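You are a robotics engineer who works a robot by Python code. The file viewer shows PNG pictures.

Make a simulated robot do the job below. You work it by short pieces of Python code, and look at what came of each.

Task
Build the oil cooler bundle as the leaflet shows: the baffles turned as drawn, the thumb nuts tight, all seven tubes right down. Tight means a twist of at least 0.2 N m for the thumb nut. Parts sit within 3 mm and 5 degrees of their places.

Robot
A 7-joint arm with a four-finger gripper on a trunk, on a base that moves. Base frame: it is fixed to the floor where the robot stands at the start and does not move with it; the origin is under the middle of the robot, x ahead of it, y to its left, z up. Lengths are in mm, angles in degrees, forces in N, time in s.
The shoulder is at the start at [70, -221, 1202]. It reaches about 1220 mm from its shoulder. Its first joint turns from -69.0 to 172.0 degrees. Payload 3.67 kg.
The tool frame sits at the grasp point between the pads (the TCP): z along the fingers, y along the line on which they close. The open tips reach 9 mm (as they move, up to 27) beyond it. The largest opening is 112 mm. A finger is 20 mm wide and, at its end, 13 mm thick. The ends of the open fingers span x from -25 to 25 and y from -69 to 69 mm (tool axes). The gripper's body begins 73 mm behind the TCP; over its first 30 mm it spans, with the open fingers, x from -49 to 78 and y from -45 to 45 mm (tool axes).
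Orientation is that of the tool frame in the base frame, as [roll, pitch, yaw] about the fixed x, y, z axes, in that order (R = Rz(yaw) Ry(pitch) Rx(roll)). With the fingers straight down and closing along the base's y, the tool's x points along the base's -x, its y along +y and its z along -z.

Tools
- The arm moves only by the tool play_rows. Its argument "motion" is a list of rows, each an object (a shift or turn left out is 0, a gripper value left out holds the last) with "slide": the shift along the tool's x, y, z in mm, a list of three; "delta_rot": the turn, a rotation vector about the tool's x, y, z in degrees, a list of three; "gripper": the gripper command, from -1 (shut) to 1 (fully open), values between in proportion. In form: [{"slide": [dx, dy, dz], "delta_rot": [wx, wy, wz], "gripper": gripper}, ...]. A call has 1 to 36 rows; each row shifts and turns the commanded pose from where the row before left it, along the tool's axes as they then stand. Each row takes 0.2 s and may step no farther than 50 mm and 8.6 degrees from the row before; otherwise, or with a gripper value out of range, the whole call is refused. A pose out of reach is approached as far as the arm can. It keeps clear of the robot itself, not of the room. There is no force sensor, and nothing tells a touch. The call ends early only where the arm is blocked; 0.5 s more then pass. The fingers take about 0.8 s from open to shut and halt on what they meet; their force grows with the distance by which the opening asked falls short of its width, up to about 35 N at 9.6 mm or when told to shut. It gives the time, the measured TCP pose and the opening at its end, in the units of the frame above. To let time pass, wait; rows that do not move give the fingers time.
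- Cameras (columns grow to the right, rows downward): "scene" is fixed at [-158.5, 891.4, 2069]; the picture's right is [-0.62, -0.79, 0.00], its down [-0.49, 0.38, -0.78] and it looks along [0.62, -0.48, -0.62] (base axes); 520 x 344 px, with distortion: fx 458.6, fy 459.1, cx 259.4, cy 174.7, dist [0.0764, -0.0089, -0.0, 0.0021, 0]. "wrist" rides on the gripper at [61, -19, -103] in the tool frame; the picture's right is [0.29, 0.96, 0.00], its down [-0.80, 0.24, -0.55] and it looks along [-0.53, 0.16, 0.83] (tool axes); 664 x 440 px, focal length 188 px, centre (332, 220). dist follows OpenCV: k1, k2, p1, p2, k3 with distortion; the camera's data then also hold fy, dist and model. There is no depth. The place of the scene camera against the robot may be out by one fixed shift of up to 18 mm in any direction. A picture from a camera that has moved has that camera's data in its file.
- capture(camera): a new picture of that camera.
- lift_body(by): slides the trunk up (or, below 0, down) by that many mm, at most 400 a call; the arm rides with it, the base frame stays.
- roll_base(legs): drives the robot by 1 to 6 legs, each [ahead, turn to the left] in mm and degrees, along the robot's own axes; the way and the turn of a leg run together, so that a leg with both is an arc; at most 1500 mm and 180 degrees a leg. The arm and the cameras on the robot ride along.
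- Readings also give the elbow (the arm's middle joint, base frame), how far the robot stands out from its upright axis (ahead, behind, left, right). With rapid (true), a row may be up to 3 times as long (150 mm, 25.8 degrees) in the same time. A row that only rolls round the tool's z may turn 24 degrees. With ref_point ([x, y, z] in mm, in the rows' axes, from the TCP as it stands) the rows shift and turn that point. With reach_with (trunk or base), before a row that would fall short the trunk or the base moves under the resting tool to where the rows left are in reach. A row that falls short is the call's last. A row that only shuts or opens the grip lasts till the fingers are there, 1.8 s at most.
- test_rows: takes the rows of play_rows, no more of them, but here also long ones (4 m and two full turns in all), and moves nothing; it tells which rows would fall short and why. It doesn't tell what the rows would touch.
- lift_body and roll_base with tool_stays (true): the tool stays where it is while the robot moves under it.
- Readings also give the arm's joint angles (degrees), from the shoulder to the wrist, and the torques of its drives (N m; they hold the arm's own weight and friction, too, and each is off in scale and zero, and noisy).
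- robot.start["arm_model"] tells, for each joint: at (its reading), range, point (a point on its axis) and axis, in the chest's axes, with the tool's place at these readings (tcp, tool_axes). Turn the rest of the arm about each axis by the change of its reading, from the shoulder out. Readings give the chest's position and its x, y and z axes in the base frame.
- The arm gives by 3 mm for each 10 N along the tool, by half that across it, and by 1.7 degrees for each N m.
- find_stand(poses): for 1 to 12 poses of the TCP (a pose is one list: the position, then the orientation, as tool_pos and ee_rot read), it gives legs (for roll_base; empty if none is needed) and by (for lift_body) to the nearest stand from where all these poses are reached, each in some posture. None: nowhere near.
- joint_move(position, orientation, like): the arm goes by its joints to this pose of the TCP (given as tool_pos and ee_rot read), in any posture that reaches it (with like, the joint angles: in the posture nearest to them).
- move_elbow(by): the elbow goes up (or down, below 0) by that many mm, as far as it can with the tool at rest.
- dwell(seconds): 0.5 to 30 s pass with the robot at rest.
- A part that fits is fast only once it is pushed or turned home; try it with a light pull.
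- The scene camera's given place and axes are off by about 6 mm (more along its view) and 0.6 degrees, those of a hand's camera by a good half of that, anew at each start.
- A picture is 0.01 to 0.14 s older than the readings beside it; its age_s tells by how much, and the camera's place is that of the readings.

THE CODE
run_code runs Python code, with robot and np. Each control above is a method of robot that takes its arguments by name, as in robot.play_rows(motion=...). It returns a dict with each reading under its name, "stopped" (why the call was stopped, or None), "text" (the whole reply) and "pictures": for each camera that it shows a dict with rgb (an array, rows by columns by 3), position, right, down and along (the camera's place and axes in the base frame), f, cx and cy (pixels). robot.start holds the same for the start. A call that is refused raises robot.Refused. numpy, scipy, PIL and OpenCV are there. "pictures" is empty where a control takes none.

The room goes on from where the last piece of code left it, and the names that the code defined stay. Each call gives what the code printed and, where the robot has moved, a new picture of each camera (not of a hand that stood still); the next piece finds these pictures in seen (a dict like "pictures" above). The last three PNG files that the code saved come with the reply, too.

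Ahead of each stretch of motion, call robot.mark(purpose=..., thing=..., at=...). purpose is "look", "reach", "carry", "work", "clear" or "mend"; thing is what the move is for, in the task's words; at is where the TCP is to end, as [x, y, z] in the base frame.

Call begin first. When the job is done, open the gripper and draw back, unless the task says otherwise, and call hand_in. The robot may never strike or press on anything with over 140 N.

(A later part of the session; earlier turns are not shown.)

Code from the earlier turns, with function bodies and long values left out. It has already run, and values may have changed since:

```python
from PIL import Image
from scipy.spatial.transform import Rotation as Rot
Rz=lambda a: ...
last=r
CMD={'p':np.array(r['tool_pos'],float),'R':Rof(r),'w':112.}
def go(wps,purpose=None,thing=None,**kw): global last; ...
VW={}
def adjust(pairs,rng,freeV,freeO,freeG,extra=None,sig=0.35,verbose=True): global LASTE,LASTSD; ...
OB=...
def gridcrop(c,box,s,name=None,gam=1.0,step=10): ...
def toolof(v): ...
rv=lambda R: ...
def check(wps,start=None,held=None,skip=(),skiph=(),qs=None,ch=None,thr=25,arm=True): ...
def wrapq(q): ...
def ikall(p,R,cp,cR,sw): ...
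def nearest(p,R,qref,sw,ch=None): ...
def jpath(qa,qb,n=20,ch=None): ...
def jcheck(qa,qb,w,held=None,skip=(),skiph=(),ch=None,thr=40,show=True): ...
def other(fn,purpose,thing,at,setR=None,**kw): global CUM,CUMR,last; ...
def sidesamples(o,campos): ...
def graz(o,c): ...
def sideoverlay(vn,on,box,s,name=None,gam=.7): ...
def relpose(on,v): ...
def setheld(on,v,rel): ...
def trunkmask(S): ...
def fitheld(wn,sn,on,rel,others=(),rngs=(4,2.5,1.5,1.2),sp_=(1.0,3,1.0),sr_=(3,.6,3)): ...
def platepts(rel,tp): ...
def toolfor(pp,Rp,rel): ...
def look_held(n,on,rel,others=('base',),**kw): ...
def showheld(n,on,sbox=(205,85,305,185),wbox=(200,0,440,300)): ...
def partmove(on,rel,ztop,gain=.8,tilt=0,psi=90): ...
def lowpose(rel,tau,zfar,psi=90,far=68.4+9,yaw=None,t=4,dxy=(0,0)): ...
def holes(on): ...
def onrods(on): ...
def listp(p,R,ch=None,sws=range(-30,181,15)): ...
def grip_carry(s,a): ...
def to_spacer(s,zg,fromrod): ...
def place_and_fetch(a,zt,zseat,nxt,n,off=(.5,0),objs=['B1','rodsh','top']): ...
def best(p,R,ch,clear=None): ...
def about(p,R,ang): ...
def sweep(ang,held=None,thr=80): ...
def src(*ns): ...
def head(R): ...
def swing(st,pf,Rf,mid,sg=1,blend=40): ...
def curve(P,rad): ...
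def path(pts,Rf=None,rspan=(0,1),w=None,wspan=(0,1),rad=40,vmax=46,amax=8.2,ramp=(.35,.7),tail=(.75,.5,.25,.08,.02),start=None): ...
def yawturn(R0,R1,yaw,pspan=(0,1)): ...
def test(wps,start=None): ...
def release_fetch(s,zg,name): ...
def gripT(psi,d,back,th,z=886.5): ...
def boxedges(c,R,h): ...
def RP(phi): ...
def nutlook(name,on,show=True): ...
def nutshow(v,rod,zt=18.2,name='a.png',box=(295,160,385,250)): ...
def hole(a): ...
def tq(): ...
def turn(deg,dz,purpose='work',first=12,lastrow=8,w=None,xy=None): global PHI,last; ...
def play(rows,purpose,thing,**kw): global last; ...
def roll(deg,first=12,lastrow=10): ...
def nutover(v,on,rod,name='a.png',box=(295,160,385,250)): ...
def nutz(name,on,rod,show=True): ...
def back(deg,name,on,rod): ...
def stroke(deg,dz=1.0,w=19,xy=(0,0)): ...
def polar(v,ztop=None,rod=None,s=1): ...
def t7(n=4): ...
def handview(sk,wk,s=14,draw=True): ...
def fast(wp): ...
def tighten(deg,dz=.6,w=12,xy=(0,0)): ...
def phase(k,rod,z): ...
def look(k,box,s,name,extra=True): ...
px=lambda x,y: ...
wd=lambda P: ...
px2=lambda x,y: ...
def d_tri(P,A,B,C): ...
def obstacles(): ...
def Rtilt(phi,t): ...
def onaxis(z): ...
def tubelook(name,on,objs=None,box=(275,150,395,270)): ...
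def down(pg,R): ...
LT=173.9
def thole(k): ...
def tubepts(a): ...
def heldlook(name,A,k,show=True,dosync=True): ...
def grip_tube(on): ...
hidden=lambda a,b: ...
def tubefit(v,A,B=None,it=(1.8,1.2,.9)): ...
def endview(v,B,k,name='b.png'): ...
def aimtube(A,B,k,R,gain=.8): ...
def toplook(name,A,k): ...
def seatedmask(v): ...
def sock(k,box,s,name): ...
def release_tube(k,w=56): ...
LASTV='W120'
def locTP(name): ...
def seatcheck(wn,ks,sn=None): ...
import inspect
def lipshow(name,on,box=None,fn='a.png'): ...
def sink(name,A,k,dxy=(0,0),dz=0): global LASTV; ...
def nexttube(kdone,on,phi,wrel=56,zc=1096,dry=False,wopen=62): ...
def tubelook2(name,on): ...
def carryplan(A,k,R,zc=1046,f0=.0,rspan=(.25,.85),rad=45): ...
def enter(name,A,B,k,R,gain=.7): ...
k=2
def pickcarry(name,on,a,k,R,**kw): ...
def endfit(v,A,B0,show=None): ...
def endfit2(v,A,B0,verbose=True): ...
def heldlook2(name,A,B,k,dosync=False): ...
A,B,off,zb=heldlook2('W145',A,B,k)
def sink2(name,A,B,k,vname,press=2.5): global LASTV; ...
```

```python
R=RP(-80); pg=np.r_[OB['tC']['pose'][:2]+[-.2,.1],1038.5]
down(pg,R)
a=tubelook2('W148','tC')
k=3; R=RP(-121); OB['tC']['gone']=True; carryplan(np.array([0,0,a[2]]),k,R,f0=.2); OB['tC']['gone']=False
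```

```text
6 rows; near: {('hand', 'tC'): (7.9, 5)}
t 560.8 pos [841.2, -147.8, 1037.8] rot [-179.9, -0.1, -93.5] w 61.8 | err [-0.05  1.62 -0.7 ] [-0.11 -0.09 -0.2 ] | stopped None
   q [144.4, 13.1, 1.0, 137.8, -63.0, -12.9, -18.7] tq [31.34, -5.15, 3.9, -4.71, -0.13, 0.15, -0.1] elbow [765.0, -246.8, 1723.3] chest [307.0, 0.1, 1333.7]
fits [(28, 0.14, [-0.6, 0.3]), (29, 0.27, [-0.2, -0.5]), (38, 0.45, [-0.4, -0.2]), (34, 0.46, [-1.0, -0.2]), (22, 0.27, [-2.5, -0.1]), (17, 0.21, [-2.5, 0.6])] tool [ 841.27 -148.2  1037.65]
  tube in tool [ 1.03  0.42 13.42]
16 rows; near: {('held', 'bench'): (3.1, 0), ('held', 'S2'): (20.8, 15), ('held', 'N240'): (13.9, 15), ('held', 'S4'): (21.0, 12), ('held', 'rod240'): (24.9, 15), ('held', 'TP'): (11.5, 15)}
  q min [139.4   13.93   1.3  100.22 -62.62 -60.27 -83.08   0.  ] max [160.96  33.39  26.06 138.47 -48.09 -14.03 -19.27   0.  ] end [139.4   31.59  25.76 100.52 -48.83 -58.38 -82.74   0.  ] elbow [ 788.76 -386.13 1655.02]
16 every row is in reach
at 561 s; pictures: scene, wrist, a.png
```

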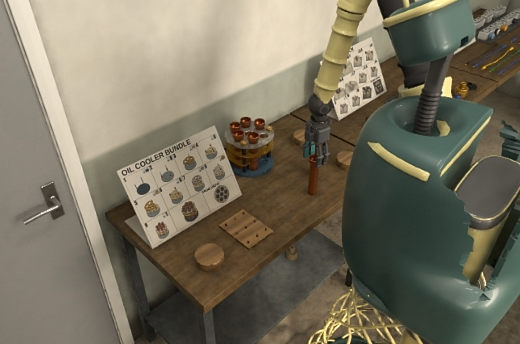

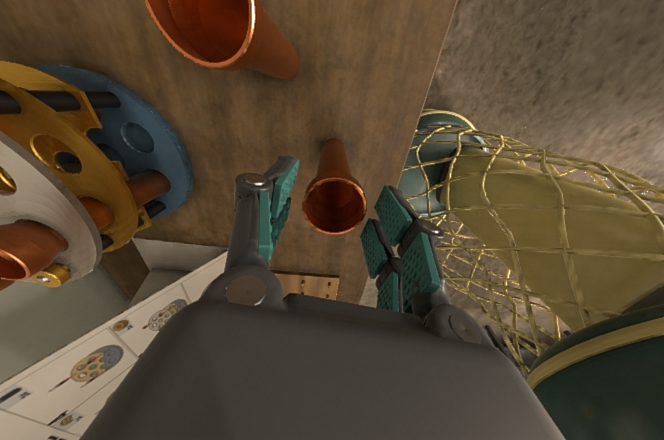

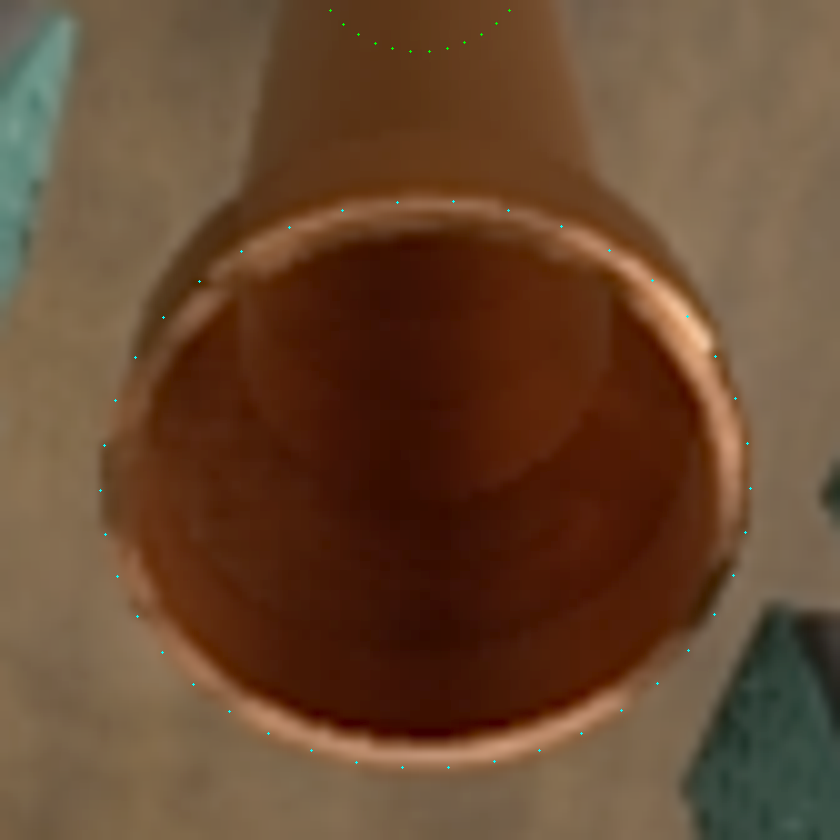

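```python
def pickcarry(name,on,a,k,R,**kw):
    sh=CMD['R']@np.array([a[0],a[1],0])*.7; sh[2]=0
    A=np.array([a[0]*.2,0,a[2]]); z1=last['tool_pos'][2]
    go([dict(p=CMD['p']+sh,w=52),dict(w=46),dict(w=32,n=2),dict(n=1)],'reach','tube'); assert 42<last['width']<49; OB[on]['gone']=True
    A[2]+=last['tool_pos'][2]-z1
    wp,t=carryplan(A,k,R,**kw); assert all(w_['w']==32 for w_ in wp) and 'every row' in t['text']
    go(wp,'carry','tube'); assert 42<last['width']<49 and not last['stopped']
    return heldlook2(name,A,np.array([-1,-.5,0]),k,dosync=True)
A,B,off,zb=pickcarry('W149','tC',a,k,R,f0=.2)
```

```text
t 562.6 pos [841.2, -149.5, 1038.5] rot [179.9, -0.1, -93.6] w 45.6 | err [ 0.27 -0.6   0.85] [ 0.14  0.26 -0.11] | stopped None
   q [144.4, 13.6, 1.1, 137.8, -62.9, -13.2, -19.1] tq [29.46, -4.95, 3.61, -5.45, 0.01, 0.16, -0.18] elbow [765.7, -253.4, 1726.1] chest [306.9, -0.3, 1333.7]
16 rows; near: {('held', 'bench'): (2.4, 0), ('held', 'S2'): (20.8, 15), ('held', 'N240'): (13.9, 15), ('held', 'S4'): (21.0, 12), ('held', 'rod240'): (24.9, 15), ('held', 'TP'): (11.5, 15)}
  q min [139.43  13.9    1.24 100.19 -62.61 -60.31 -83.08   0.  ] max [161.04  33.35  26.08 138.51 -48.02 -13.98 -19.31   0.  ] end [139.43  31.52  25.78 100.5  -48.76 -58.42 -82.74   0.  ] elbow [ 788.53 -386.13 1655.36]
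16 every row is in reach
t 566.3 pos [1105.6, -107.9, 1202.6] rot [-179.9, 0.0, -52.0] w 45.6 | err [-0.53 -0.16 -0.42] [ 0.06 -0.08  0.3 ] | stopped None
   q [139.1, 32.2, 26.6, 100.5, -49.6, -58.9, -82.4] tq [41.22, -9.02, 17.56, -15.5, 0.05, 0.1, -0.34] elbow [787.9, -394.2, 1653.1] chest [306.7, -1.5, 1334.9]
W149 {('W149', 'TP'): (106, 0.1)} tool [1105.45 -108.7  1202.99] [-179.96    0.05  -51.95] -cmd [-0.68 -0.97 -0.02]
refit th [1105.44 -108.18 1188.87    0.      0.      0.  ] [-0.13  0.67  0.    0.    0.    0.  ] {('W149', 'th'): (45, 0.17)}
  top in tool [-0.4  -0.31 14.12] top z 1188.9 to hole [0.82 0.28]
endfit2 [ -1.47  -1.16 188.02] r 17.58 pts 11 26 rms 0.19
  bottom to hole [ 0.8  -1.27] z 1015.0
at 566 s; pictures: scene, wrist, a.png
```

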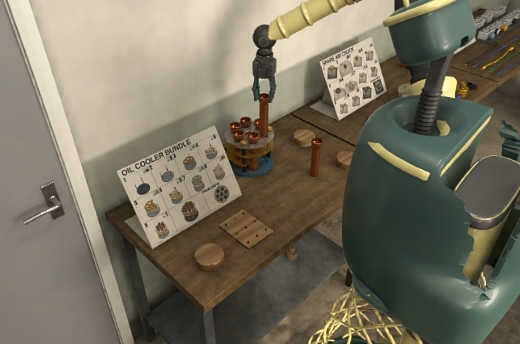

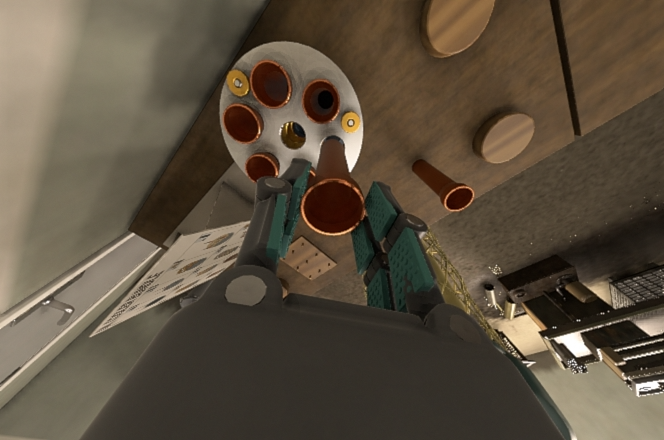

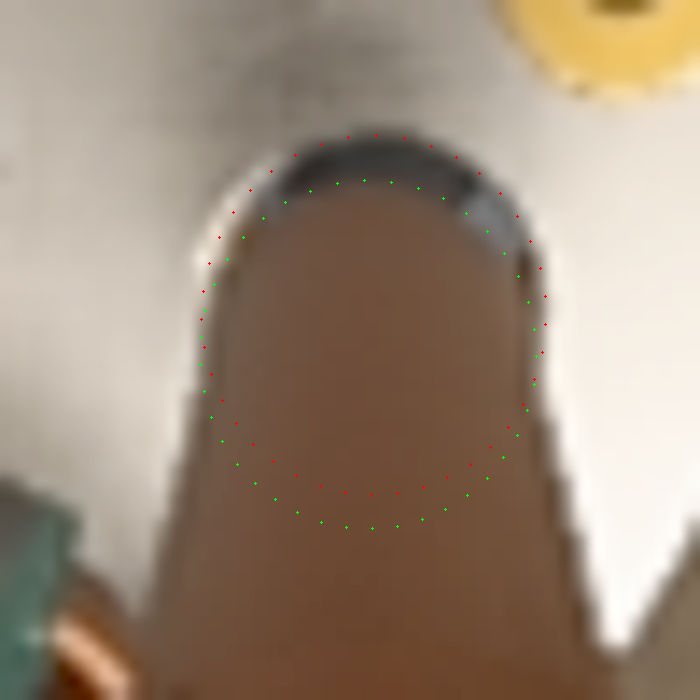

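```python
def enter2(n1,n2,A,B,off,k):
    z0=A[2]+LT; c=CMD['p'].copy(); q_=c[:2]+off*.8
    go([dict(p=[*q_,1009+z0]),dict(p=[*q_,1006.5+z0])],'carry','tube')
    A,B,off,zb=heldlook2(n1,A,B,k); c=CMD['p'].copy()
    if np.linalg.norm(off)>3: return A,B,False
    q_=c[:2]+off*.85; dz=zb-1006.5
    go([dict(p=[*q_,c[2]-1],n=1 if np.linalg.norm(off)<.8 else 2),dict(p=[*q_,998+z0-dz],v=2.6)],'carry','tube')
    A,B,off,zb=heldlook2(n2,A,B,k); return A,B,zb<1000.3
A,B,ok=enter2('W150','W151',A,B,off,k); print(ok)
```

```text
t 567.1 pos [1106.8, -110.3, 1193.7] rot [180.0, 0.0, -52.0] w 45.6 | err [ 0.71 -0.58 -0.82] [-0.06  0.   -0.05] | stopped None
   q [138.5, 32.2, 26.3, 100.6, -49.9, -58.2, -82.4] tq [41.53, -9.27, 17.65, -14.32, 0.04, 0.05, -0.16] elbow [789.8, -391.4, 1646.2] chest [306.6, -1.2, 1334.9]
W150 {('W150', 'TP'): (100, 0.11)} tool [1105.77 -110.21 1194.61] [179.94   0.   -51.97] -cmd [-0.32 -0.49  0.1 ]
refit th [1105.74 -109.69 1180.5     0.      0.      0.  ] [-0.01  0.02  0.    0.    0.    0.  ] {('W150', 'th'): (43, 0.15)}
  top in tool [-0.43 -0.31 14.12] top z 1180.5 to hole [0.52 1.79]
endfit2 [ -1.77  -0.92 188.02] r 17.62 pts 11 30 rms 0.19
  bottom to hole [1.01 0.45] z 1006.6
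t 568.3 pos [1108.3, -108.7, 1186.8] rot [180.0, 0.0, -52.0] w 45.6 | err [1.36 0.63 0.88] [-0.06  0.   -0.05] | stopped None
   q [137.8, 31.9, 26.2, 100.4, -50.1, -57.5, -82.3] tq [41.49, -8.13, 17.1, -14.68, -0.03, 0.17, -0.22] elbow [799.2, -387.2, 1645.4] chest [306.6, -1.5, 1334.9]
W151 {('W151', 'TP'): (95, 0.1)} tool [1107.8  -109.12 1186.23] [179.9    0.03 -51.96] -cmd [0.86 0.21 0.31]
refit th [1107.76 -108.63 1172.11    0.      0.      0.  ] [ 0.   -0.03  0.    0.    0.    0.  ] {('W151', 'th'): (43, 0.16)}
  top in tool [-0.41 -0.3  14.12] top z 1172.1 to hole [-1.5   0.73]
endfit2 [ -0.87  -1.16 188.02] r 17.54 pts 11 30 rms 0.2
  bottom to hole [-1.6  -0.03] z 998.2
True
at 568 s; pictures: scene, wrist, a.png
```

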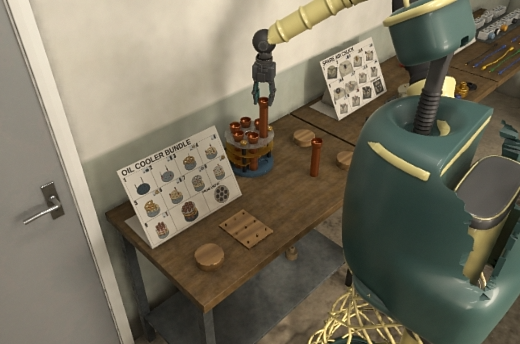

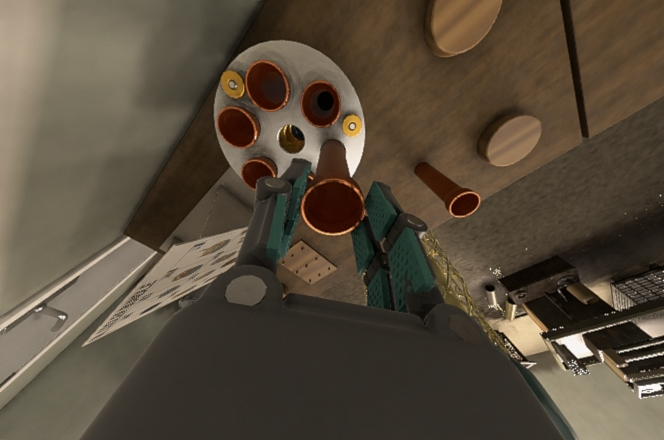

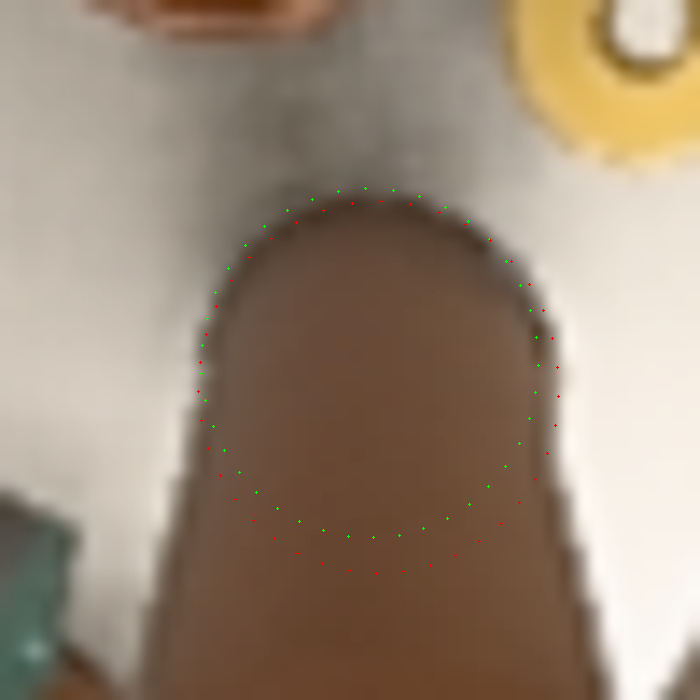

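```python
B=np.array([-1.6,-1.05,A[2]+LT])
v=sink2('W152',A,B,k,'W151',press=3)
```

```text
turn [-0.38 -0.13  0.  ] shift [-1.28  0.62]
17 rows; near: {('hand', 'S4'): (4.3, 16), ('hand', 'S2'): (4.8, 11), ('hand', 'N240'): (4.6, 16)}
t 571.8 pos [1105.3, -108.1, 1051.2] rot [-179.9, -0.5, -52.1] w 45.6 | err [-0.37  0.61  3.99] [-0.02 -0.26 -0.15] | stopped None
   q [127.9, 29.5, 23.4, 100.9, -55.9, -46.1, -78.3] tq [39.82, -6.86, 15.48, -10.24, 0.21, 0.18, -0.31] elbow [846.3, -360.5, 1589.4] chest [305.1, -2.0, 1333.3]
W152 {('W152', 'TP'): (57, 0.18)} tool [1105.64 -107.43 1050.27] [-179.94   -0.54  -52.13] -cmd [-0.03  1.28  3.06]
refit th [1105.65 -106.94 1036.15    0.      0.      0.  ] [-0.07  0.09  0.    0.    0.    0.  ] {('W152', 'th'): (40, 0.12)}
  top in tool [-0.52 -0.3  14.11] top z 1036.2 to hole [ 0.61 -0.96]
at 572 s; pictures: scene, wrist
```

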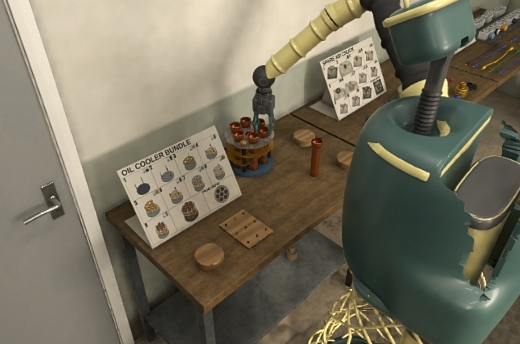

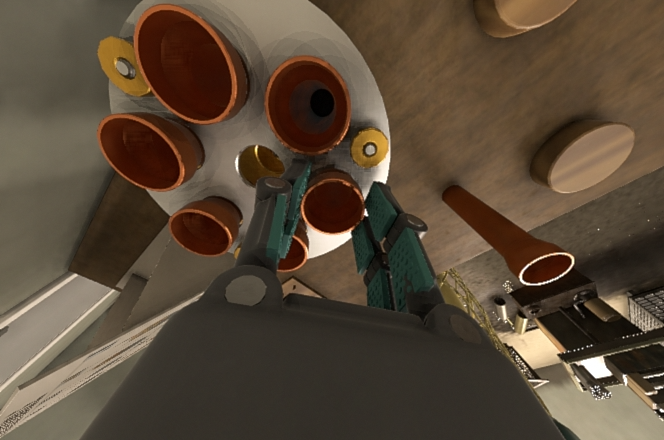

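```python
nexttube(3,'tE',-121,wrel=51,dry=True)
nexttube(3,'tE',-121,wrel=51)
a=tubelook2('W153','tE')
```

```text
12 rows; near: {('hand', 'N240'): (12.5, 0), ('hand', 'S4'): (4.8, 0), ('hand', 'S2'): (5.3, 0), ('hand', 'Sx'): (1.6, 0), ('hand', 'tE'): (19.9, 11)}
  q min [128.32  29.78   4.25 100.9  -70.07 -49.36 -79.2    0.  ] max [150.5   40.84  23.85 128.37 -54.61 -38.91 -70.23   0.  ] end [148.56  40.42   4.25 128.22 -70.07 -38.91 -70.23   0.  ] elbow [ 724.63 -479.88 1653.67]
15 every row is in reach
t 572.5 pos [1106.5, -107.0, 1049.2] rot [180.0, -0.4, -52.0] w 51.4 | err [ 0.83  1.71 -0.27] [ 0.   -0.12 -0.05] | stopped None
   q [127.9, 29.6, 23.4, 100.9, -55.9, -46.1, -78.3] tq [42.23, -5.73, 15.62, -11.72, 0.06, 0.09, -0.31] elbow [844.7, -356.4, 1588.2] chest [305.6, -2.1, 1333.1]
t 575.3 pos [920.8, -235.7, 1067.2] rot [179.9, 0.1, -52.5] w 62.7 | err [-0.06  0.37  0.7 ] [ 0.02  0.14 -0.2 ] | stopped None
   q [148.7, 41.0, 4.5, 128.4, -70.4, -39.4, -69.7] tq [28.75, -13.66, 12.93, -7.07, 0.0, -0.04, -0.22] elbow [725.7, -483.1, 1652.1] chest [305.9, -1.2, 1334.5]
fits [(48, 0.04, [1.2, -0.8]), (48, 0.04, [1.2, -0.8]), (48, 0.05, [1.2, -0.8]), (48, 0.05, [1.2, -0.8]), (48, 0.05, [1.2, -0.8]), (48, 0.05, [1.2, -0.8])] tool [ 920.43 -235.7  1066.31]
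  tube in tool [ 1.95 -0.58 42.07]
at 575 s; pictures: scene, wrist, a.png
```

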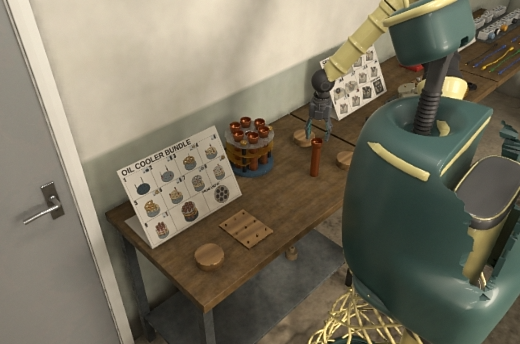

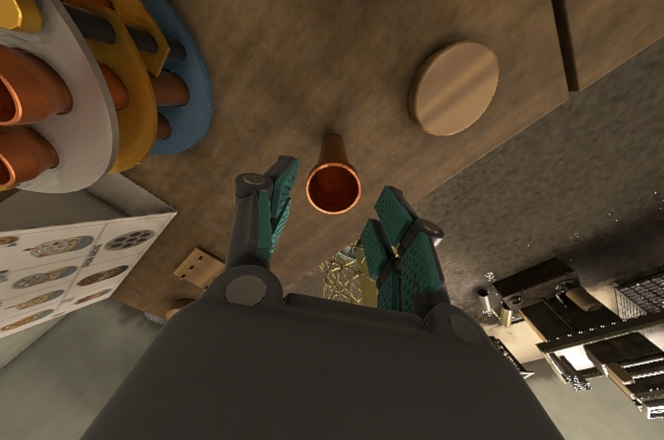

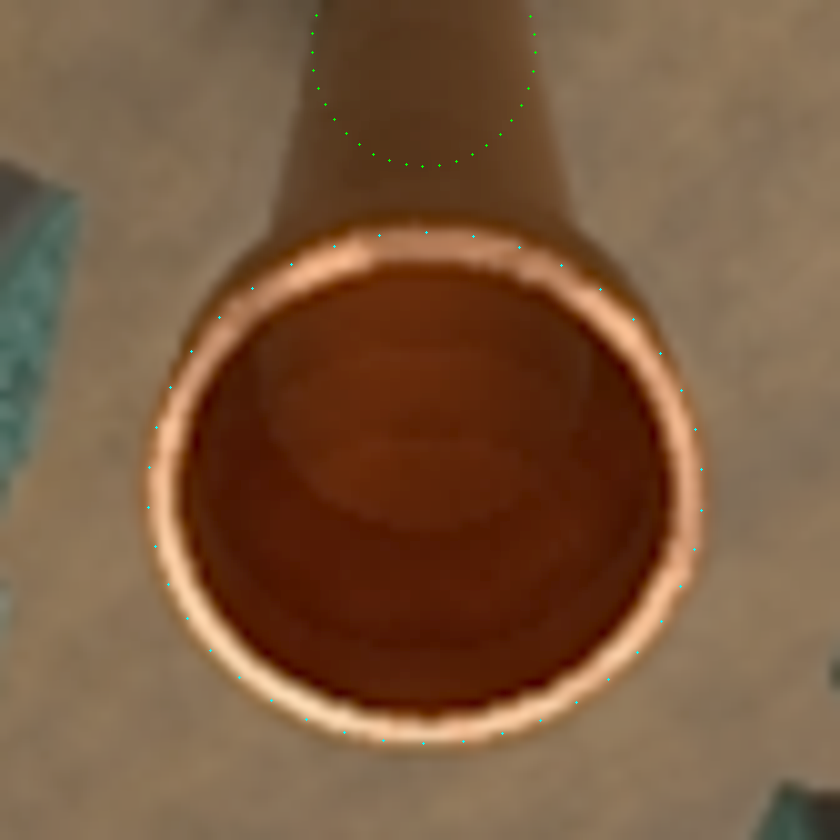

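```python
R=RP(-121); pg=np.r_[OB['tE']['pose'][:2]+[-.3,.2],1039.3]
down(pg,R)
a=tubelook2('W154','tE')
k=None; OB['tE']['gone']=True; carryplan(np.array([0,0,a[2]]),k,R,f0=.1,zc=1064,rad=40); OB['tE']['gone']=False
```

```text
6 rows; near: {('hand', 'tE'): (7.9, 2)}
t 576.6 pos [922.6, -236.3, 1039.1] rot [179.9, 0.2, -52.5] w 62.7 | err [ 0.88  0.33 -0.2 ] [ 0.1  0.2 -0.2] | stopped None
   q [145.2, 39.9, 4.1, 127.7, -72.8, -36.2, -67.9] tq [29.61, -13.72, 12.61, -5.64, -0.12, 0.15, -0.27] elbow [744.3, -471.1, 1644.8] chest [305.8, -1.5, 1334.5]
fits [(46, 0.09, [0.5, -0.2]), (40, 0.07, [0.5, -0.1]), (40, 0.07, [0.5, -0.1]), (39, 0.07, [0.5, -0.1]), (40, 0.08, [0.5, -0.1]), (40, 0.08, [0.5, -0.1])] tool [ 922.71 -236.66 1039.31]
  tube in tool [ 0.21  0.32 15.07]
17 rows; near: {('held', 'bench'): (3.4, 0), ('held', 'S3'): (20.0, 13), ('held', 'S4'): (20.8, 13), ('held', 'S2'): (20.9, 13), ('held', 'S0'): (20.8, 16), ('held', 'S5'): (21.0, 13), ('held', 'S1'): (20.8, 16), ('held', 'TP'): (11.5, 16)}
  q min [134.72  25.99   4.15  90.81 -72.03 -62.56 -86.84   0.  ] max [162.08  42.46  27.76 128.02 -42.99 -37.05 -68.62   0.  ] end [134.72  25.99  27.19  91.32 -43.98 -59.64 -86.22   0.  ] elbow [ 818.38 -334.06 1645.4 ]
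17 every row is in reach
at 577 s; pictures: scene, wrist, a.png
```

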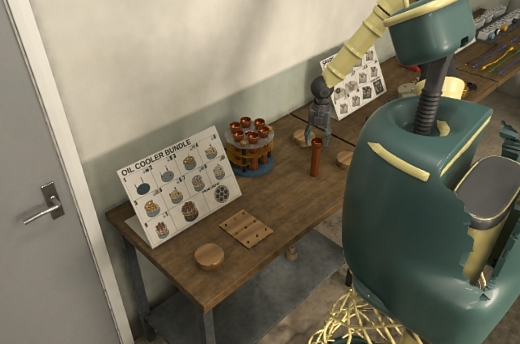

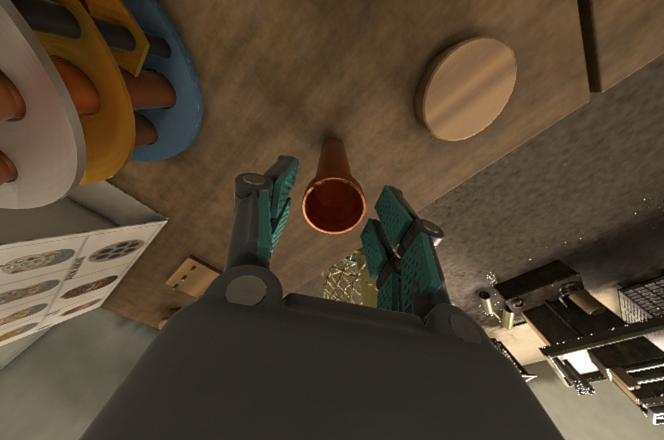

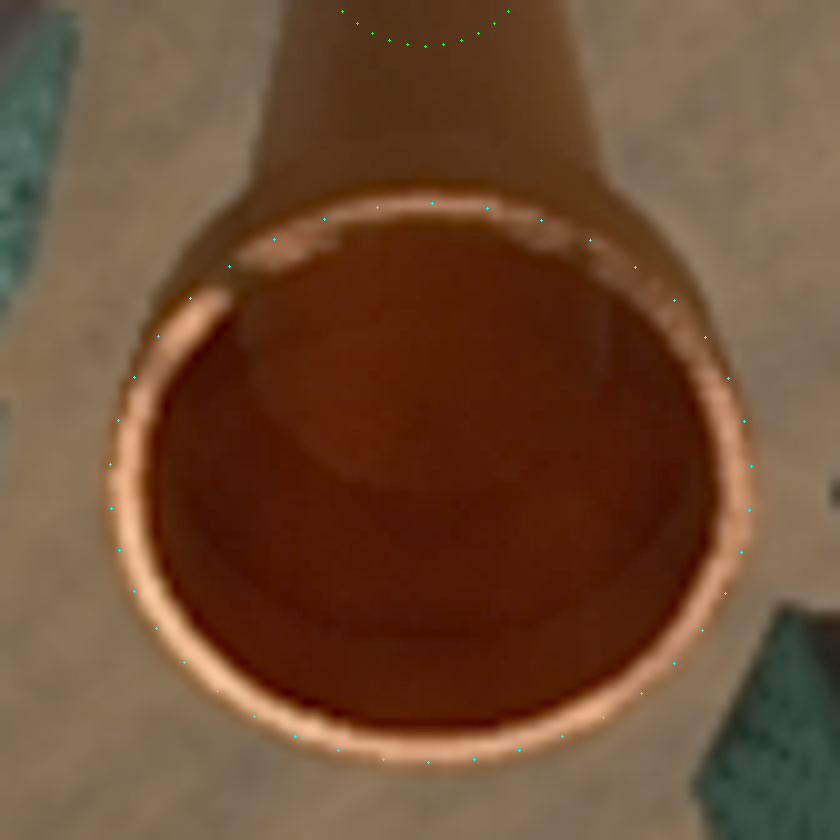

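```python
A,B,off,zb=pickcarry('W155','tE',a,k,R,f0=.1,zc=1064,rad=40)
```

```text
t 578.4 pos [922.4, -236.7, 1039.5] rot [-180.0, 0.4, -52.1] w 45.7 | err [-0.22  0.21  0.19] [0.24 0.17 0.48] | stopped None
   q [145.3, 40.1, 4.1, 127.7, -72.7, -36.4, -68.6] tq [28.26, -13.59, 12.74, -6.37, -0.06, 0.1, -0.14] elbow [742.9, -473.8, 1642.2] chest [305.7, -1.6, 1334.5]
17 rows; near: {('held', 'bench'): (3.0, 0), ('held', 'S3'): (20.0, 13), ('held', 'S4'): (20.8, 13), ('held', 'S2'): (20.9, 13), ('held', 'S0'): (20.8, 16), ('held', 'S5'): (21.0, 13), ('held', 'S1'): (20.8, 16), ('held', 'TP'): (11.5, 16)}
  q min [134.74  25.96   4.11  90.79 -72.01 -62.58 -86.86   0.  ] max [162.12  42.45  27.75 128.02 -42.95 -37.04 -68.65   0.  ] end [134.74  25.96  27.17  91.3  -43.93 -59.66 -86.24   0.  ] elbow [ 818.15 -333.96 1645.61]
17 every row is in reach
t 582.0 pos [1153.6, -67.3, 1204.9] rot [-180.0, 0.1, -52.1] w 45.7 | err [-1.68  2.64  0.53] [0.08 0.06 0.2 ] | stopped None
   q [134.9, 26.0, 27.4, 91.6, -44.0, -59.7, -86.1] tq [44.9, -7.03, 15.8, -16.31, -0.04, 0.12, -0.37] elbow [818.0, -328.8, 1645.9] chest [306.2, -1.4, 1334.5]
W155 {('W155', 'TP'): (86, 0.11)} tool [1153.52  -67.64 1205.2 ] [-179.98    0.1   -52.09] -cmd [-1.76  2.31  0.83]
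refit th [1153.62  -67.44 1189.73    0.      0.      0.  ] [0.09 0.2  0.   0.   0.   0.  ] {('W155', 'th'): (43, 0.11)}
  top in tool [-0.06 -0.19 15.47] top z 1189.7 to hole [ 1.69 -2.53]
endfit2 [  3.8   -1.37 189.37] r 17.57 pts 11 26 rms 0.43
  bottom to hole [-1.48 -0.47] z 1015.8
at 582 s; pictures: scene, wrist, a.png
```

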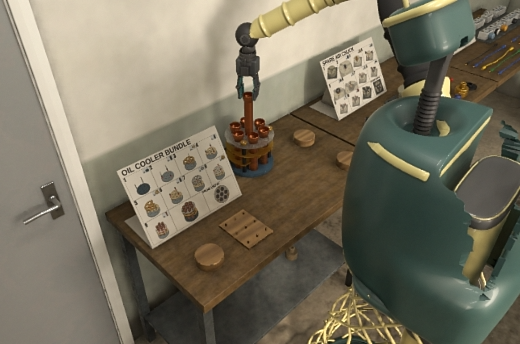

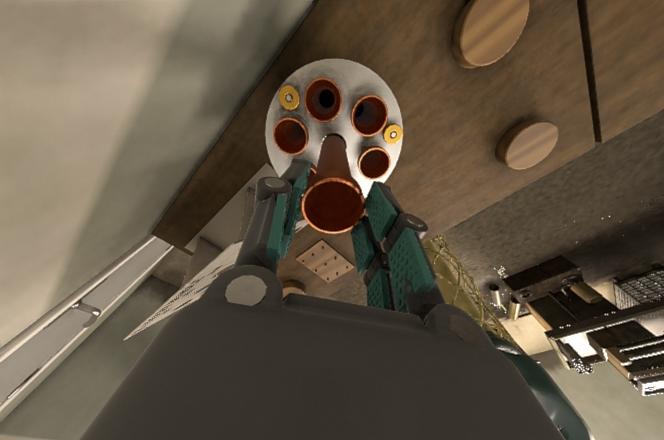

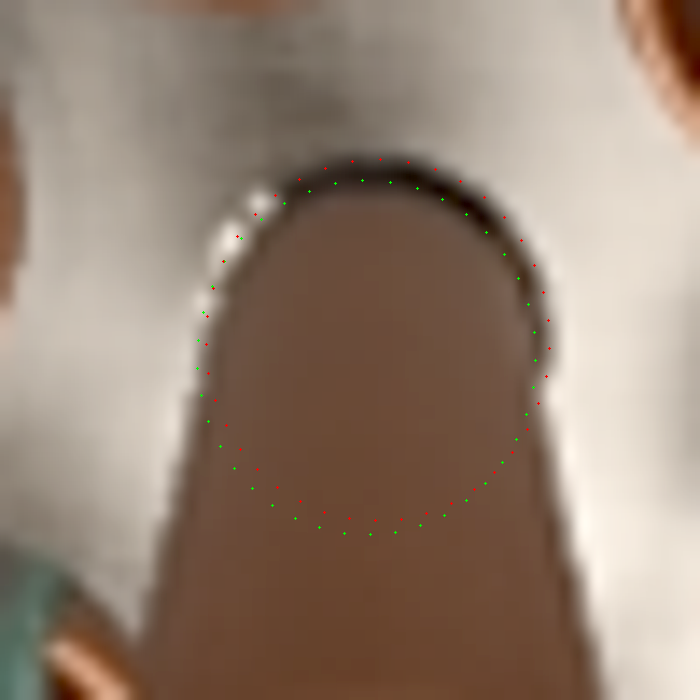

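```python
src=inspect.getsource(endfit2).replace("def endfit2","def endfit3").replace("s=map_coordinates(red,[uv[1]+r*d[1],uv[0]+r*d[0]],order=1); j=np.argmax(s<.45*ref)","s=map_coordinates(I[...,0],[uv[1]+r*d[1],uv[0]+r*d[0]],order=1); j0=np.argmin(s[120:])+120; j=np.argmax(s<(s[j0]+s[max(0,j0-80)])/2)")
exec(src)
for nm,A_,B_ in [('W132',[-0.07,-0.17,14.55],[-0.81,-0.99,188.45]),('W137',[-0.42,-0.1,13.94],[-1.66,0.45,187.84]),('W149',[-0.4,-0.31,14.12],[-1.47,-1.16,188.02])]:
    endfit3(VW[nm],np.array(A_),np.array(B_))
v=VW['W155']; B3=endfit3(v,A,np.array([2,-1,B[2]])); tubefit(v,A); endview(v,B3,k,'a.png'); p,R_=toolof(v); print(thole(k)-(p+R_@B3)[:2])
```

```text
endfit2 [ -0.95  -0.9  188.45] r 17.68 pts 11 28 rms 0.11
endfit2 [ -1.09   0.4  187.84] r 17.68 pts 11 26 rms 0.12
endfit2 [ -1.25  -1.19 188.02] r 17.57 pts 11 26 rms 0.39
endfit2 [  3.28  -1.08 189.37] r 17.57 pts 11 27 rms 0.37
  bottom in tool [  1.06  -0.53 189.37] r 18.01 pts 24 rms 0.17
[-0.93 -0.71]
at 582 s; pictures: a.png
```

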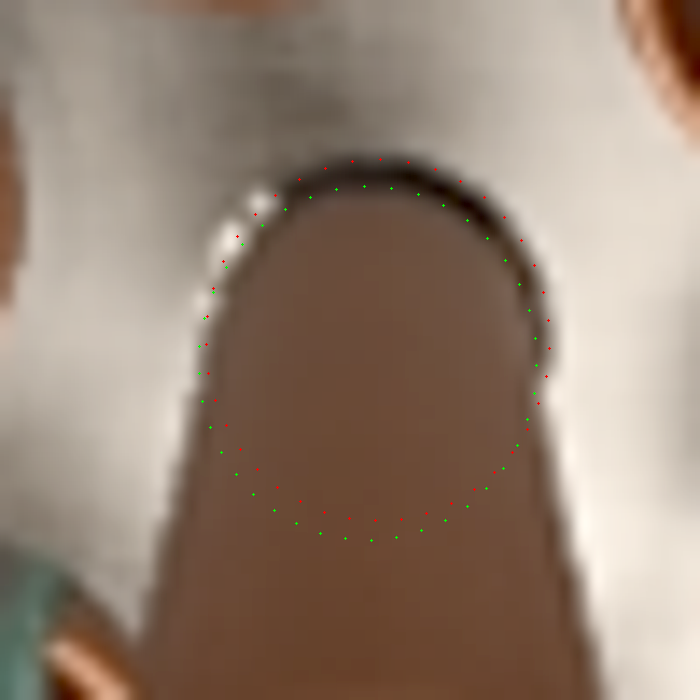

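```python
endfit2_old=endfit2; endfit2=endfit3
B=np.array([3.0,-1.0,B[2]]); off=np.array([-.7,-.85])
z0=A[2]+LT; c=CMD['p'].copy(); q_=c[:2]+off*.7
go([dict(p=[*q_,1009+z0]),dict(p=[*q_,1006.5+z0])],'carry','tube')
A,B2,off,zb=heldlook2('W156',A,B,k); v=VW['W156']; p,R_=toolof(v); print('with earlier end',thole(k)-(p+R_@B)[:2])
```

```text
t 582.8 pos [1153.8, -68.4, 1196.7] rot [-179.9, 0.1, -52.1] w 45.7 | err [ 0.77 -0.17  0.83] [ 0.05 -0.06 -0.01] | stopped None
   q [134.4, 26.0, 27.1, 91.9, -44.3, -58.8, -86.0] tq [44.65, -5.43, 16.25, -17.09, -0.03, 0.08, -0.11] elbow [822.8, -337.4, 1641.1] chest [305.9, -1.4, 1334.5]
W156 {('W156', 'TP'): (84, 0.11)} tool [1153.28  -68.19 1195.39] [-179.98    0.02  -52.12] -cmd [ 0.25  0.04 -0.48]
refit th [1153.38  -68.04 1179.92    0.      0.      0.  ] [-0.01 -0.03  0.    0.    0.    0.  ] {('W156', 'th'): (41, 0.11)}
  top in tool [-0.05 -0.17 15.47] top z 1179.9 to hole [ 1.93 -1.93]
endfit2 [  1.74  -0.7  189.37] r 17.78 pts 11 29 rms 0.15
  bottom to hole [ 0.4  -0.93] z 1006.0
with earlier end [-0.61 -0.12]
at 583 s; pictures: scene, wrist, a.png
```

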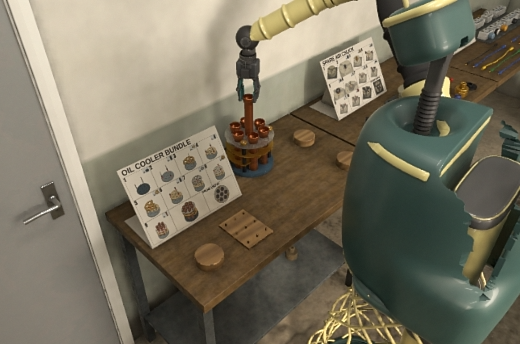

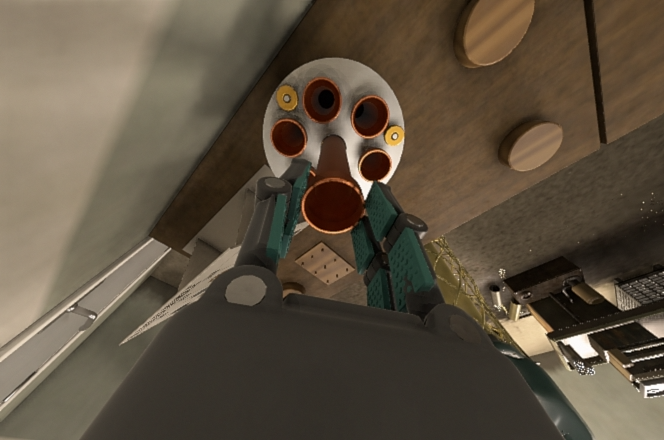

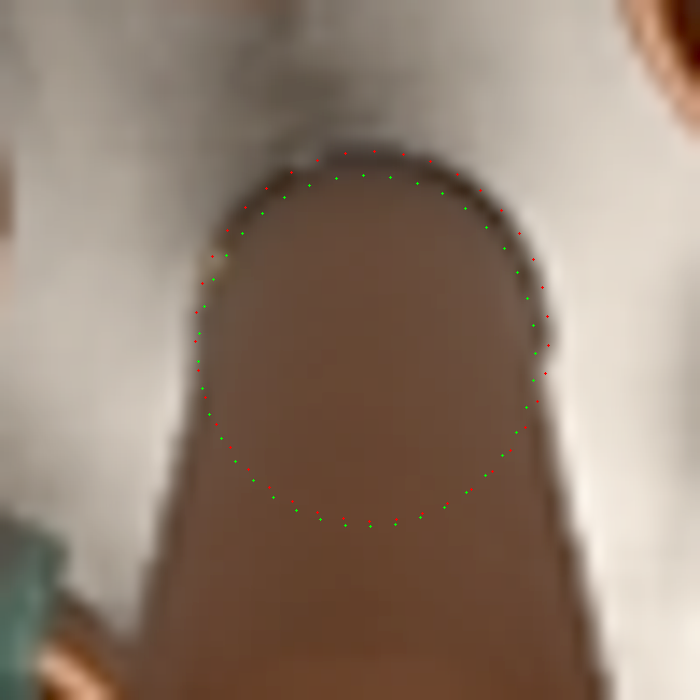

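```python
B=np.array([2.0,-.75,B[2]]); c=CMD['p'].copy(); q_=c[:2]+np.array([.1,-.6])
go([dict(p=[*q_,c[2]-1]),dict(p=[*q_,998.5+z0],v=2.6)],'carry','tube')
A,B2,off,zb=heldlook2('W157',A,B,k)
```

```text
t 583.9 pos [1154.2, -68.5, 1188.6] rot [-179.9, 0.1, -52.1] w 45.7 | err [1.07 0.33 0.73] [ 0.05 -0.06 -0.01] | stopped None
   q [134.1, 26.0, 26.9, 92.1, -44.5, -58.2, -85.9] tq [44.05, -6.55, 16.95, -16.7, 0.04, -0.06, -0.32] elbow [823.4, -332.6, 1638.3] chest [305.9, -1.4, 1334.5]
W157 {('W157', 'TP'): (79, 0.11)} tool [1153.02  -69.27 1188.34] [179.98   0.07 -52.05] -cmd [-0.11 -0.44  0.47]
refit th [1153.11  -69.11 1172.87    0.      0.      0.  ] [0.   0.01 0.   0.   0.   0.  ] {('W157', 'th'): (42, 0.11)}
  top in tool [-0.06 -0.17 15.47] top z 1172.9 to hole [ 2.2  -0.86]
endfit2 [  0.08  -0.28 189.37] r 18.0 pts 11 31 rms 0.16
  bottom to hole [ 2.21 -0.97] z 999.0
at 584 s; pictures: scene, wrist, a.png
```

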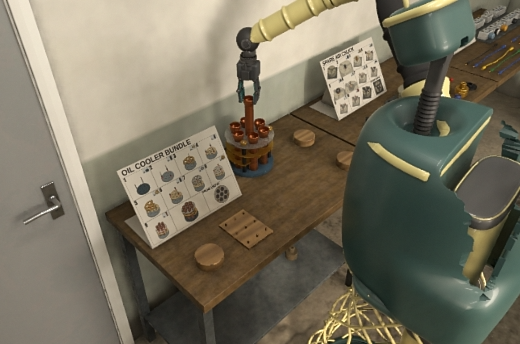

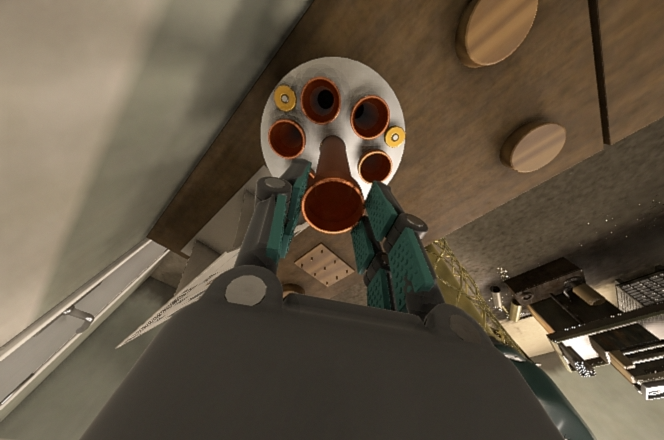

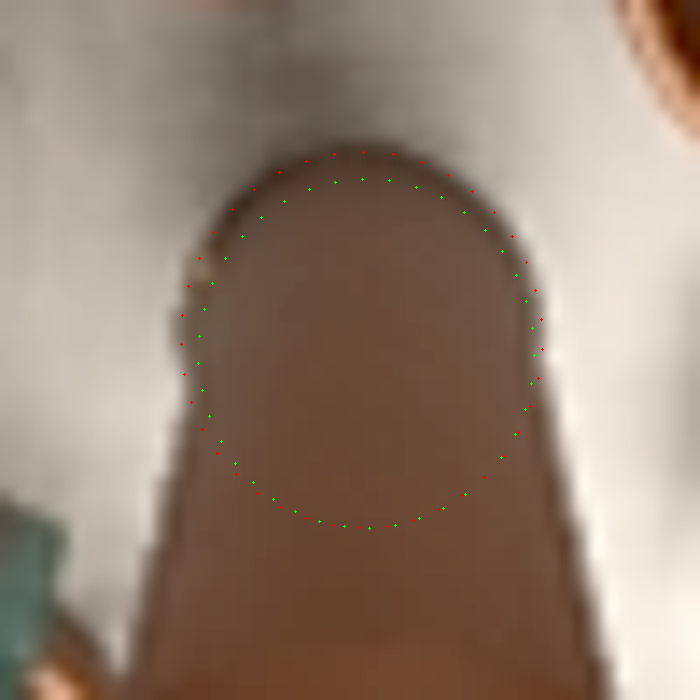

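```python
B=np.array([1.3,-.5,A[2]+LT]); v=VW['W157']; p,R_=toolof(v); c=CMD['p'].copy(); d=R_@(B-A); d/=np.linalg.norm(d)
rot=Rot.from_rotvec(np.cross(d,[0,0,-1.])*.9).as_matrix(); q_=c[:2]+(thole(k)-(p+R_@A)[:2])*.75; L=c[2]-1068
wp=path([np.r_[q_,c[2]-16],np.r_[q_,1068]],Rz(-.2)@rot@CMD['R'],rspan=(0,16/L),rad=4,vmax=12,ramp=(.4,.7),tail=(.75,.5,.25)); check(wp,thr=14,arm=False)
go(wp,'carry','tube'); v=toplook('W158',A,k)
p,R_=toolof(v)
for kk in range(6):
    on='S%d'%kk; b=OB[on]['pose'].copy()
    try:
        for rg in(2,1.2): out=adjust([('W158',on)],rg,{},{on:[0,1]},[],verbose=False)
        print(kk,'off',(OB[on]['pose']-b)[:2],'in tool',R_.T@(OB[on]['pose'][:3]-p),out)
    except Exception as e: print(kk,'hidden')
    OB[on]['pose']=b
box=(215,40,455,300); Image.fromarray(gridcrop(v,box,4,gam=.7)).save('a.png')
```

```text
13 rows; near: {('hand', 'S5'): (7.7, 12), ('hand', 'S4'): (7.7, 12), ('hand', 'S1'): (6.9, 12), ('hand', 'S2'): (6.9, 12), ('hand', 'S0'): (11.6, 12), ('hand', 'S3'): (11.3, 12)}
t 586.8 pos [1155.0, -70.9, 1066.6] rot [-180.0, 0.1, -52.0] w 45.7 | err [ 0.22 -1.42 -1.4 ] [-0.22 -0.25  0.29] | stopped None
   q [125.6, 24.7, 24.8, 92.3, -48.1, -49.0, -83.9] tq [48.05, -5.15, 15.11, -14.68, 0.04, 0.06, -0.21] elbow [863.2, -318.2, 1585.1] chest [306.2, -1.6, 1334.7]
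W158 {('W158', 'TP'): (69, 0.12)} tool [1155.05  -70.66 1067.7 ] [-180.      0.17  -52.03] -cmd [ 0.27 -1.18 -0.3 ]
refit th [1155.16  -70.42 1052.23    0.      0.      0.  ] [0.03 0.05 0.   0.   0.   0.  ] {('W158', 'th'): (38, 0.06)}
  top in tool [-0.08 -0.23 15.47] top z 1052.2 to hole [0.15 0.45]
0 off [ 0.79 -0.73] in tool [  1.05 -62.8   32.4 ] {('W158', 'S0'): (32, 0.14)}
1 off [0.26 0.36] in tool [-53.97 -32.29  32.56] {('W158', 'S1'): (24, 0.26)}
2 off [-0.37  0.51] in tool [-54.75  30.11  32.57] {('W158', 'S2'): (30, 0.11)}
3 off [0.28 0.06] in tool [-0.44 61.12 32.4 ] {('W158', 'S3'): (19, 0.11)}
4 off [ 0.94 -0.52] in tool [54.26 30.2  32.24] {('W158', 'S4'): (45, 0.08)}
5 off [-0.1  -0.05] in tool [ 53.52 -31.27  32.24] {('W158', 'S5'): (40, 0.11)}
at 587 s; pictures: scene, wrist, a.png
```

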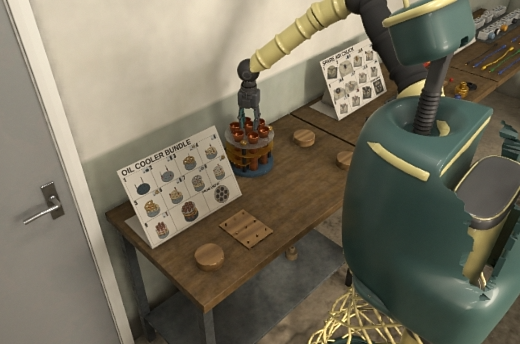

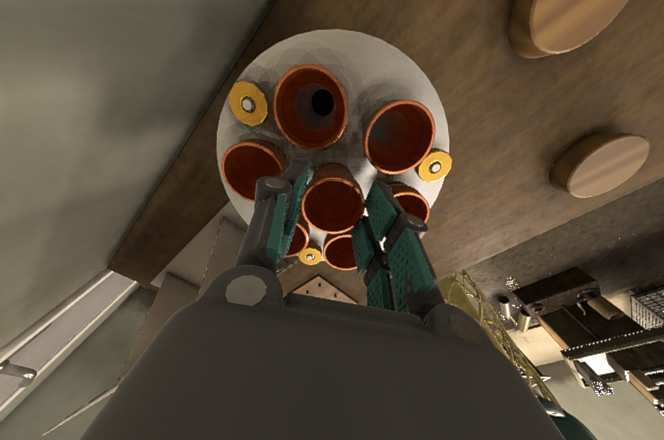

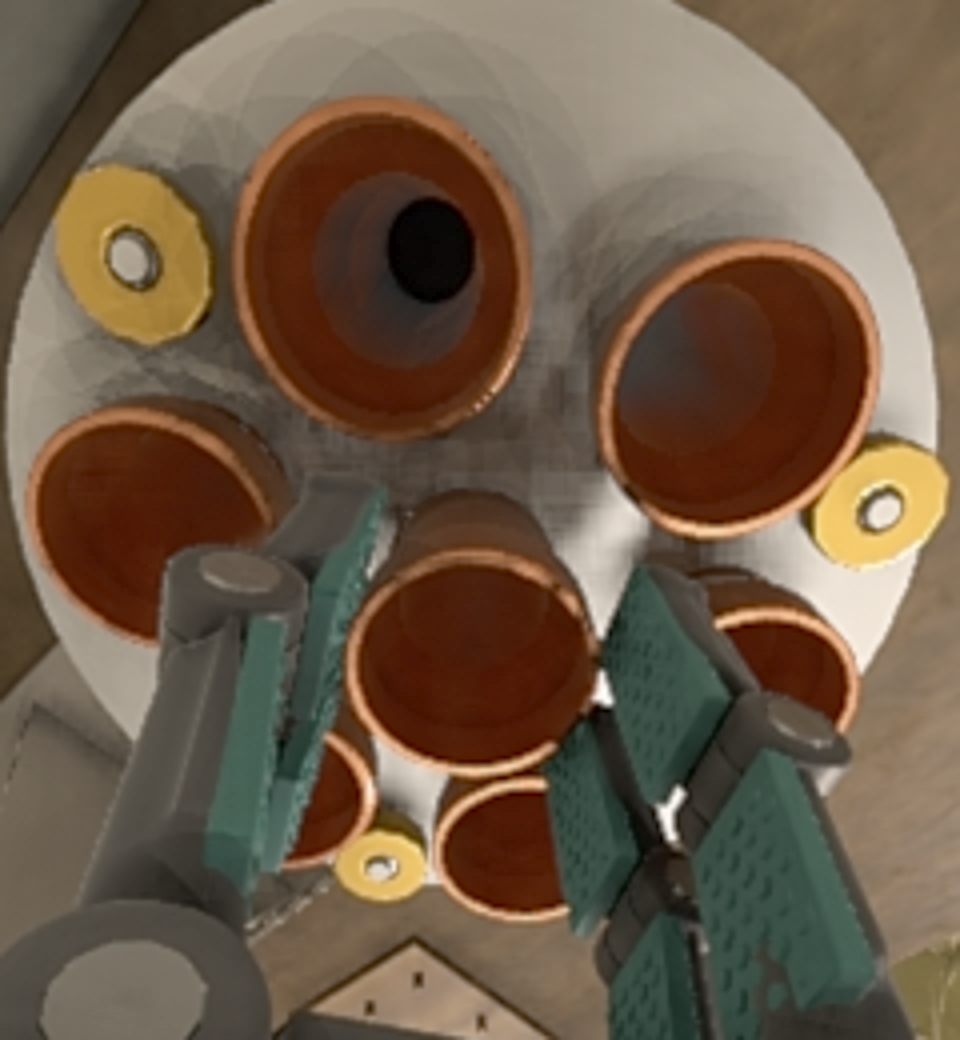

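```python
c=CMD['p'].copy(); q_=c[:2]+np.array([.45,.45])
go([dict(p=[*q_,z]) for z in(1064,1059,1055,1052,1050,1048.8,1048.4)],'carry','tube')
v=toplook('W159',A,k); LASTV='W159'; p,R_=toolof(v)
for kk in (0,3):
    on='S%d'%kk; b=OB[on]['pose'].copy()
    try:
        for rg in(2,1.2): out=adjust([('W159',on)],rg,{},{on:[0,1]},[],verbose=False)
        print(kk,'off',(OB[on]['pose']-b)[:2],'in tool',R_.T@(OB[on]['pose'][:3]-p),out)
    except Exception as e: print(kk,'hidden')
    OB[on]['pose']=b
Image.fromarray(gridcrop(v,box,4,gam=.7)).save('a.png')
```

```text
t 588.3 pos [1155.2, -69.1, 1052.3] rot [-180.0, -0.1, -52.0] w 45.7 | err [-0.03 -0.07  3.9 ] [-0.38 -0.38  0.29] | stopped None
   q [124.4, 24.1, 24.5, 91.9, -48.4, -47.8, -83.6] tq [42.66, -5.51, 13.06, -11.68, 0.37, 0.14, -0.34] elbow [869.5, -306.4, 1576.8] chest [305.4, -1.3, 1334.9]
W159 {('W159', 'TP'): (65, 0.14)} tool [1155.29  -69.36 1051.46] [-179.96   -0.07  -52.02] -cmd [ 0.06 -0.33  3.06]
refit th [1155.45  -69.22 1035.99    0.      0.      0.  ] [ 0.03 -0.    0.    0.    0.    0.  ] {('W159', 'th'): (38, 0.1)}
  top in tool [-0.03 -0.2  15.47] top z 1036.0 to hole [-0.14 -0.76]
0 off [ 0.6  -0.33] in tool [  1.4  -61.89  16.21] {('W159', 'S0'): (26, 0.16)}
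3 off [-0.16 -0.01] in tool [ 0.1  62.51 16.11] {('W159', 'S3'): (24, 0.15)}
at 588 s; pictures: scene, wrist, a.png
```

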